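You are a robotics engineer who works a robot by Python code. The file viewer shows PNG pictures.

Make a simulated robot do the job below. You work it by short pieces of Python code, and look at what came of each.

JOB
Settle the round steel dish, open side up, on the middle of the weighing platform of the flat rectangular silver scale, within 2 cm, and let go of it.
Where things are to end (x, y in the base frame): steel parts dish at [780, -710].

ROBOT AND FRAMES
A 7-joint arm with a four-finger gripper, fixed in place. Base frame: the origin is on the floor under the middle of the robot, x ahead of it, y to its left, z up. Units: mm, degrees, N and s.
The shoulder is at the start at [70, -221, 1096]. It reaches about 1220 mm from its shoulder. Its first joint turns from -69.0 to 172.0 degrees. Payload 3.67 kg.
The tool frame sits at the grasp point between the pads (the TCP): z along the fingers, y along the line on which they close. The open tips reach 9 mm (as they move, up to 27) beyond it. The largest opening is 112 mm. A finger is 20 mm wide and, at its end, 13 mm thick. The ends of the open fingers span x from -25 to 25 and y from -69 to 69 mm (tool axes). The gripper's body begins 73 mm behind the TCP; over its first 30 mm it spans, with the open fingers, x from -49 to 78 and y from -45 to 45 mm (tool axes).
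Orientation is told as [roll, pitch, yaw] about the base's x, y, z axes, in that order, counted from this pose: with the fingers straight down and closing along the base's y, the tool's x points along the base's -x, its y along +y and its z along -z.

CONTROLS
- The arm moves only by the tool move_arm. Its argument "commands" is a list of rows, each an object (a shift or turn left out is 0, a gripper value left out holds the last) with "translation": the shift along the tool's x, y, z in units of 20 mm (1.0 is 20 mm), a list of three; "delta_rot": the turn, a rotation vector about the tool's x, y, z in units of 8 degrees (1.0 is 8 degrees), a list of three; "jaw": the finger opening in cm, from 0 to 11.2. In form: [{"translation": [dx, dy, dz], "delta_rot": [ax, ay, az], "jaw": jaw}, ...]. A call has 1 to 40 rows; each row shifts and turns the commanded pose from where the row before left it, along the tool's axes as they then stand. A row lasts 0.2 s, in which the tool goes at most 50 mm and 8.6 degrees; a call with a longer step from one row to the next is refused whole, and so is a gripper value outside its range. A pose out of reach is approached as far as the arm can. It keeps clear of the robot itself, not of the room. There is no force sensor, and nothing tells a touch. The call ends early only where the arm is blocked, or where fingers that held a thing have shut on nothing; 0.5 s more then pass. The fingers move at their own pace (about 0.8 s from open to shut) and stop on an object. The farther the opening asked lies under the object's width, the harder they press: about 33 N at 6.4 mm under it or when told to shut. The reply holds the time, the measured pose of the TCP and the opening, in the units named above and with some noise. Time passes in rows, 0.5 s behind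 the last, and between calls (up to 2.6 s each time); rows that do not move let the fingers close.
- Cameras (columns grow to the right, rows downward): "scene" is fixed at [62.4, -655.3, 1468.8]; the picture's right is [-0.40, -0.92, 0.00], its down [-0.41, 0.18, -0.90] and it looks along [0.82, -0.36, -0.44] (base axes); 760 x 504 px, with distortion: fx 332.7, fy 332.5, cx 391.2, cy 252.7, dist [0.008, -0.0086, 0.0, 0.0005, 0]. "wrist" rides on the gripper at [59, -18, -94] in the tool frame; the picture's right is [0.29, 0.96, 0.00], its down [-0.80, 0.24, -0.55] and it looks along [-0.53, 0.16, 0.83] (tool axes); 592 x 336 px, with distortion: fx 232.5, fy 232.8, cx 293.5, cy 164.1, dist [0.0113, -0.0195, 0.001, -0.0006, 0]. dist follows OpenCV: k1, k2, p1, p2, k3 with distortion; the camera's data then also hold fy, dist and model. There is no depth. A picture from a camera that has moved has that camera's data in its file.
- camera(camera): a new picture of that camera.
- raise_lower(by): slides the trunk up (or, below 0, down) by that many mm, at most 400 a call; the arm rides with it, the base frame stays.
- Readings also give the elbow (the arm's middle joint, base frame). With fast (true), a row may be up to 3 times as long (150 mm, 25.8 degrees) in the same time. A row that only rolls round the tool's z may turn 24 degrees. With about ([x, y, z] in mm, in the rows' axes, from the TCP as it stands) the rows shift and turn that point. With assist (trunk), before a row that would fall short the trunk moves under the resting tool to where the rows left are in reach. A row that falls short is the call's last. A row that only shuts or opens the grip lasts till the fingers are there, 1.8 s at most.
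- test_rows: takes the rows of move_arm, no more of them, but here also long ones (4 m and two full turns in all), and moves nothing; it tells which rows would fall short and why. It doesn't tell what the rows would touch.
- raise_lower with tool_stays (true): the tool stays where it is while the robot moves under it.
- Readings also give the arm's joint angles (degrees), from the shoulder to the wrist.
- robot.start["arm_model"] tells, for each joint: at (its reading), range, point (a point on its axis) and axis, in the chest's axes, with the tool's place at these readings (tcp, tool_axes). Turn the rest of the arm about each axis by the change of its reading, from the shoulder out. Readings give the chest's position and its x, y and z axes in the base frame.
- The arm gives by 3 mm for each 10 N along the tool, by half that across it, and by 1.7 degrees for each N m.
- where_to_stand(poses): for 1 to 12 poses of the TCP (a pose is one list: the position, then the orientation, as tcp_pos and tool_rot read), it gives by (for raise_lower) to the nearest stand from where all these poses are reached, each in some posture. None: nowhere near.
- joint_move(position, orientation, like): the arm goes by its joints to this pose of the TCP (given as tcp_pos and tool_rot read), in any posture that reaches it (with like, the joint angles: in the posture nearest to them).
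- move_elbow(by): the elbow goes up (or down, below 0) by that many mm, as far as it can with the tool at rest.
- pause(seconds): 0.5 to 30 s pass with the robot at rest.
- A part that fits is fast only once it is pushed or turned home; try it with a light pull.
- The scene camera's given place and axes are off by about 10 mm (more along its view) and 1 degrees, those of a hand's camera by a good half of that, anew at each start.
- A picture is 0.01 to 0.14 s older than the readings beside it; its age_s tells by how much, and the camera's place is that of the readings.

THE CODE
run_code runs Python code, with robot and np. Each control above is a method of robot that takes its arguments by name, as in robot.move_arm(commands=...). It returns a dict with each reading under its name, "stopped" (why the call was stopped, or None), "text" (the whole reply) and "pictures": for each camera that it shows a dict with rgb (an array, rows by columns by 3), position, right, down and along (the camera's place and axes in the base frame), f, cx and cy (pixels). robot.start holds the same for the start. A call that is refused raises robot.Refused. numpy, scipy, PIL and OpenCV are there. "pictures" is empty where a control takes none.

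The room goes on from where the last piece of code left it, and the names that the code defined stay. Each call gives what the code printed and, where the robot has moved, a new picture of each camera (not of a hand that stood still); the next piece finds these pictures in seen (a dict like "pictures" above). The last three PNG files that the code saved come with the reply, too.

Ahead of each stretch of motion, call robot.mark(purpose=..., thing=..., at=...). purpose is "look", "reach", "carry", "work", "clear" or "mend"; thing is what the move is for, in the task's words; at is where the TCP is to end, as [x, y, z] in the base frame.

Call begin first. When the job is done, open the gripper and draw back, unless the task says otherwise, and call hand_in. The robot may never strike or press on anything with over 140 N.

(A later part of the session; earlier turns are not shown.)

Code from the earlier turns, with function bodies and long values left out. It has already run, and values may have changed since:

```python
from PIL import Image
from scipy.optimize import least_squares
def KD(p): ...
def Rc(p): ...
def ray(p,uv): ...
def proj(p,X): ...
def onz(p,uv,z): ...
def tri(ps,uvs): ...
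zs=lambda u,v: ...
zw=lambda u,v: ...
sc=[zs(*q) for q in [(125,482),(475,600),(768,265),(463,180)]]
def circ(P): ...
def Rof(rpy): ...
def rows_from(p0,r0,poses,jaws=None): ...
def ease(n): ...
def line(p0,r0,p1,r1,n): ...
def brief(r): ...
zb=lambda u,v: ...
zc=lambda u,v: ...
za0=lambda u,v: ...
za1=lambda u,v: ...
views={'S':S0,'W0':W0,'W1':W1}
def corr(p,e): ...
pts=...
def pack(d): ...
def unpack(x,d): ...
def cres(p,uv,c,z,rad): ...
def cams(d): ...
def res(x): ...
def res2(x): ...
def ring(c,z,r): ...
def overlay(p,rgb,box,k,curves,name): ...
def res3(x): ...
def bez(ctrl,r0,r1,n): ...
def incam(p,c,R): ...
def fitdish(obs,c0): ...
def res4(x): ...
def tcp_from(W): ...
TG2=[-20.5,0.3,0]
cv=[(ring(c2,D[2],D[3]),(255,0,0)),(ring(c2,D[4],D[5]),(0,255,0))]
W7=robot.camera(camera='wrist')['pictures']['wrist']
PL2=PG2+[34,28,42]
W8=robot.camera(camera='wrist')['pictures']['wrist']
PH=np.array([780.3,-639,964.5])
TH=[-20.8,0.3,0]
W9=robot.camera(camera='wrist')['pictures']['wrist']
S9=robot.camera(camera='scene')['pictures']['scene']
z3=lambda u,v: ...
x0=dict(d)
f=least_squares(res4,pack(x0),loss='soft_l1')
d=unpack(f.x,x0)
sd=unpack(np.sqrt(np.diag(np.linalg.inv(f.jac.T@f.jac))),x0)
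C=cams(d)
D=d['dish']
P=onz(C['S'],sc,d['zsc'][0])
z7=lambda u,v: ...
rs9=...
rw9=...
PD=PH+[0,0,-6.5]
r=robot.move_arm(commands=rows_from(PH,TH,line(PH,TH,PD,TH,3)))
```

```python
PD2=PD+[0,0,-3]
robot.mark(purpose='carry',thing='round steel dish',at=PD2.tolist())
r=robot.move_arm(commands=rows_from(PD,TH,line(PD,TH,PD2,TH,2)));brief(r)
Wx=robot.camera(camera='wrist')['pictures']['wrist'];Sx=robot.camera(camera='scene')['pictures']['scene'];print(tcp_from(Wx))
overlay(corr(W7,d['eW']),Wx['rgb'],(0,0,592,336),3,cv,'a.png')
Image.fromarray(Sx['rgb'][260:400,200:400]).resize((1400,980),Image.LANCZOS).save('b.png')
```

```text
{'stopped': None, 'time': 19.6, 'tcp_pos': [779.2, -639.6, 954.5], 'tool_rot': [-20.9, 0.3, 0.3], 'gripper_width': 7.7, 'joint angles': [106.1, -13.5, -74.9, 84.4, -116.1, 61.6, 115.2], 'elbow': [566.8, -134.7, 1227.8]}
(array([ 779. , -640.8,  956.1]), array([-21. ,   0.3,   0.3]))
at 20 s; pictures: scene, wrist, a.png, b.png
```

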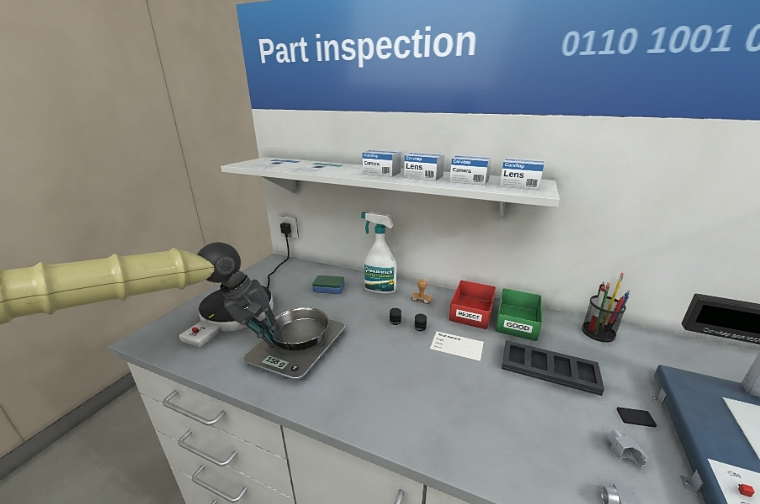

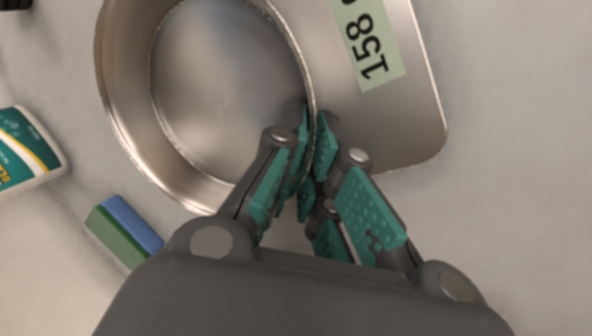

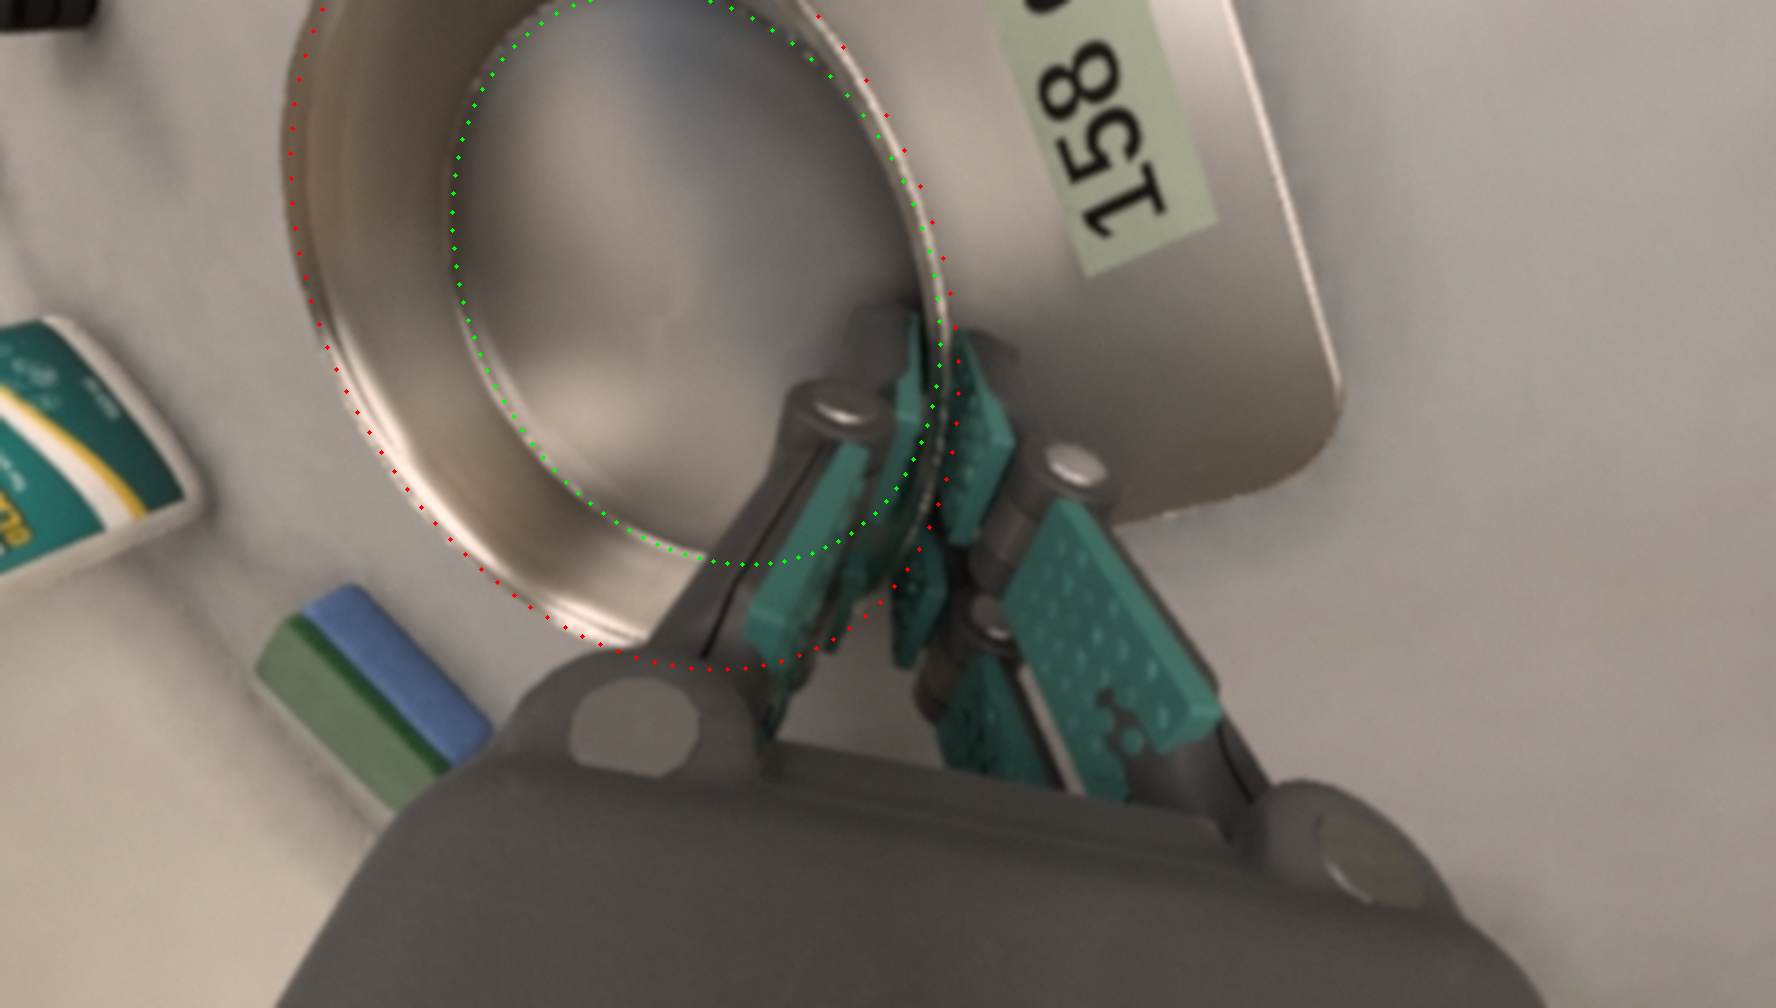

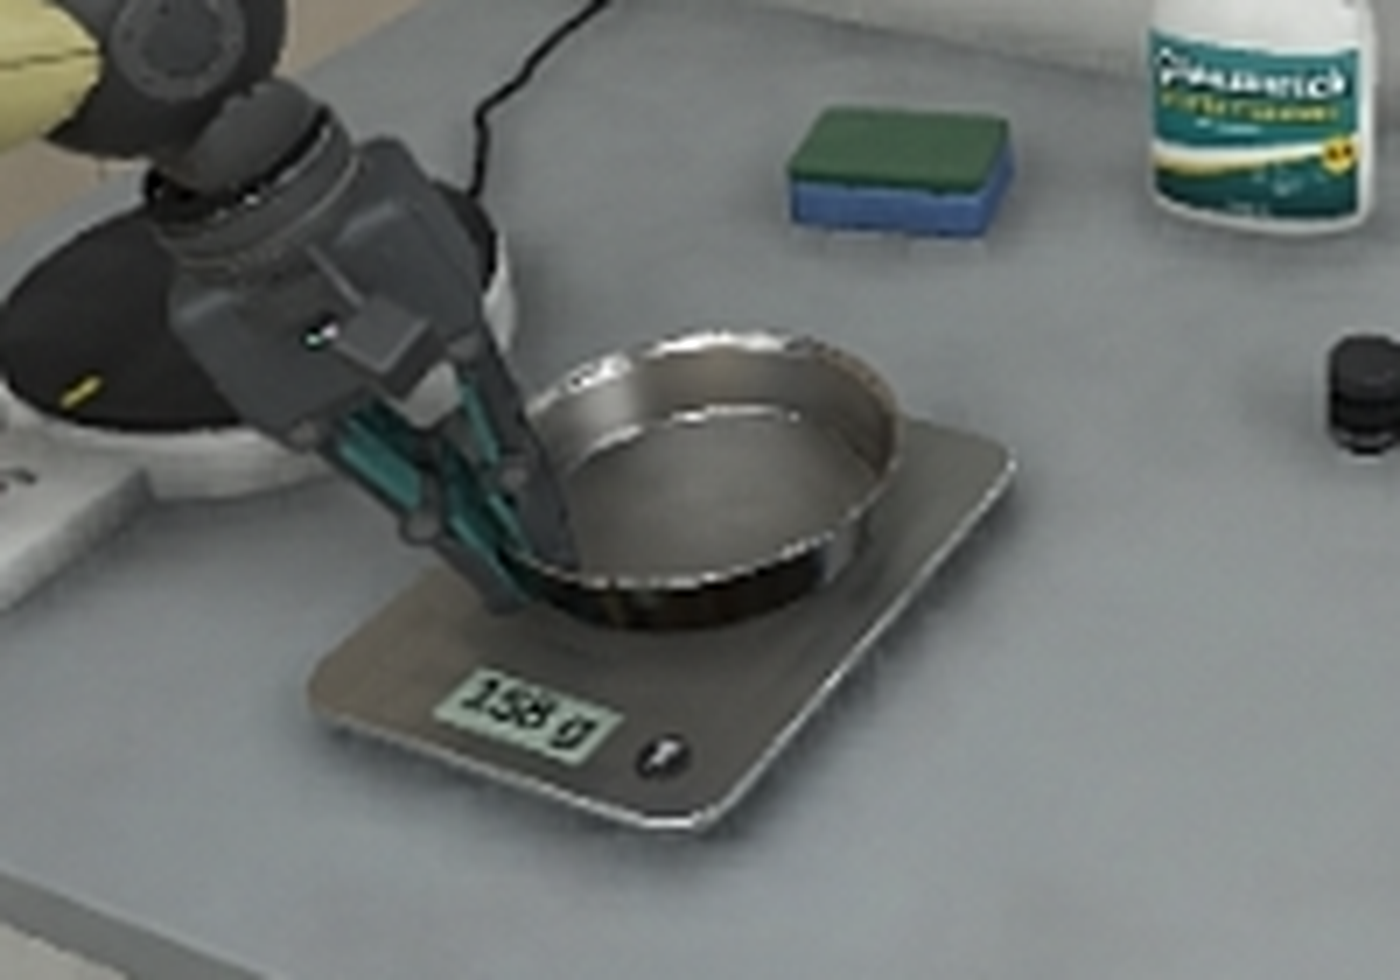

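```python
ax=Rof(TH)[:,2];PE=np.array([735,-590,1095.]);TE=[-14,0,0]
n=9
rows=rows_from(PD2,TH,bez([PD2,PD2-ax*60,PD2-ax*110,PE],TH,TE,n),[None,None,None,None,4.5,6.5,8.5,10.2,11.2])
t=robot.test_rows(commands=rows)['text'];print(t)
if 'every row' in t:
    robot.mark(purpose='clear',thing='round steel dish',at=PE.tolist())
    r=robot.move_arm(commands=[{'jaw':2.6}]+rows);brief(r)
    Wf=robot.camera(camera='wrist')['pictures']['wrist'];Sf=robot.camera(camera='scene')['pictures']['scene']
    tg=[(ring([780,-710],958.5,D[3]),(255,0,0))]
    overlay(corr(Wf,d['eW']),Wf['rgb'],(0,0,592,336),3,tg,'a.png');overlay(C['S'],Sf['rgb'],(200,260,400,400),7,tg,'b.png')
```

```text
every row is in reach
{'stopped': None, 'time': 22.3, 'tcp_pos': [734.6, -588.7, 1093.9], 'tool_rot': [-14.2, 0.1, 0.0], 'gripper_width': 111.9, 'joint angles': [117.4, -17.2, -77.2, 89.1, -121.6, 73.5, 112.8], 'elbow': [524.6, -103.2, 1322.8]}
at 22 s; pictures: scene, wrist, a.png, b.png
```

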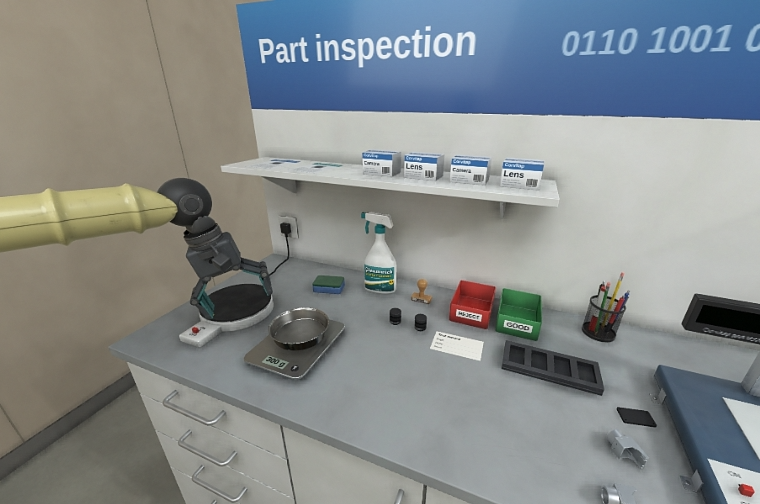

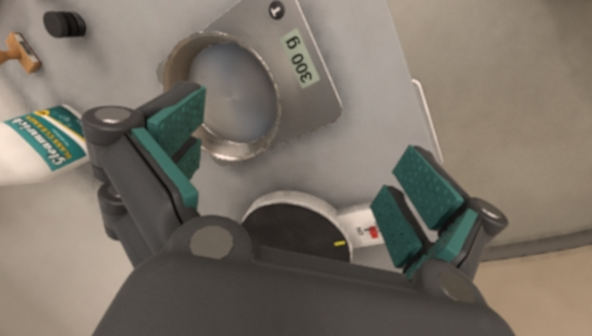

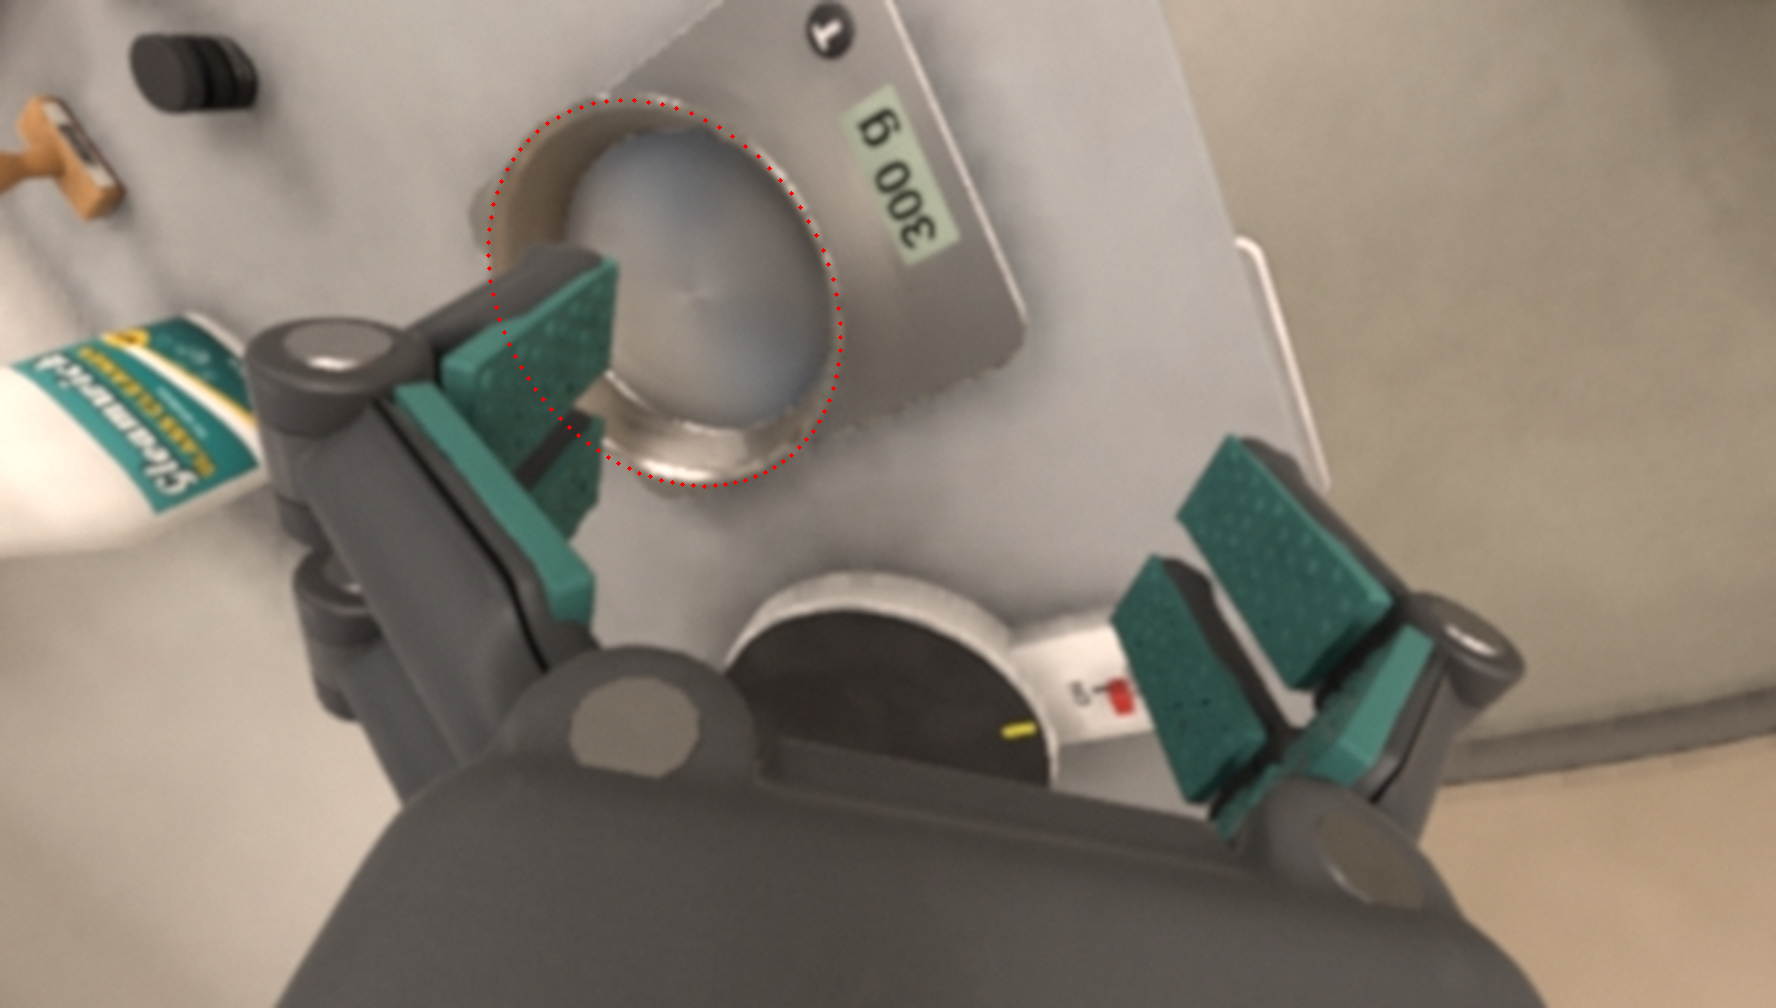

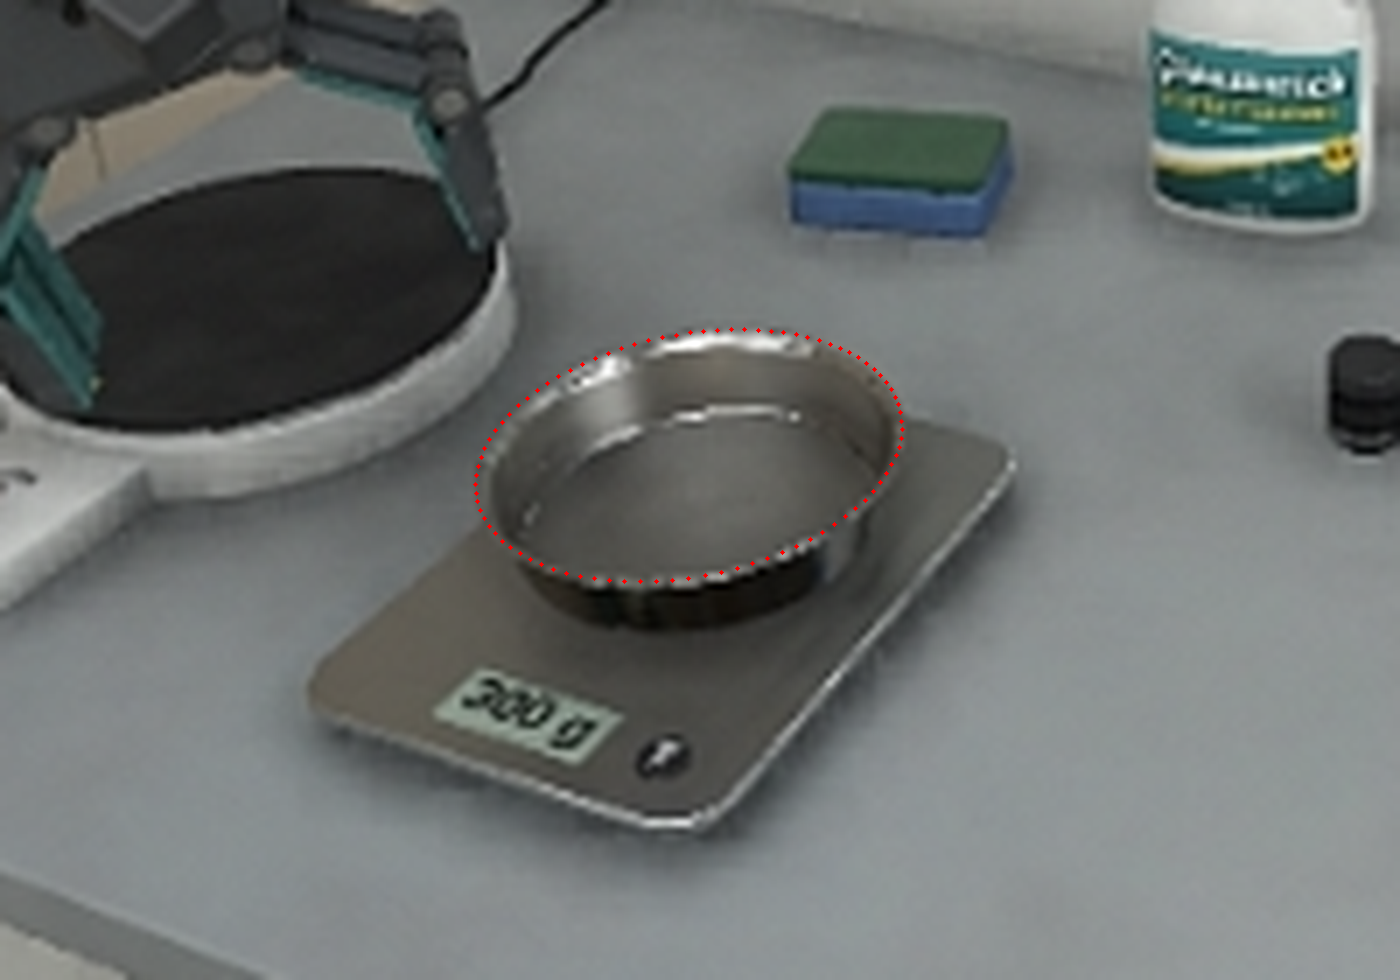

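Request:
hand_in()

```text
Handed in.
```

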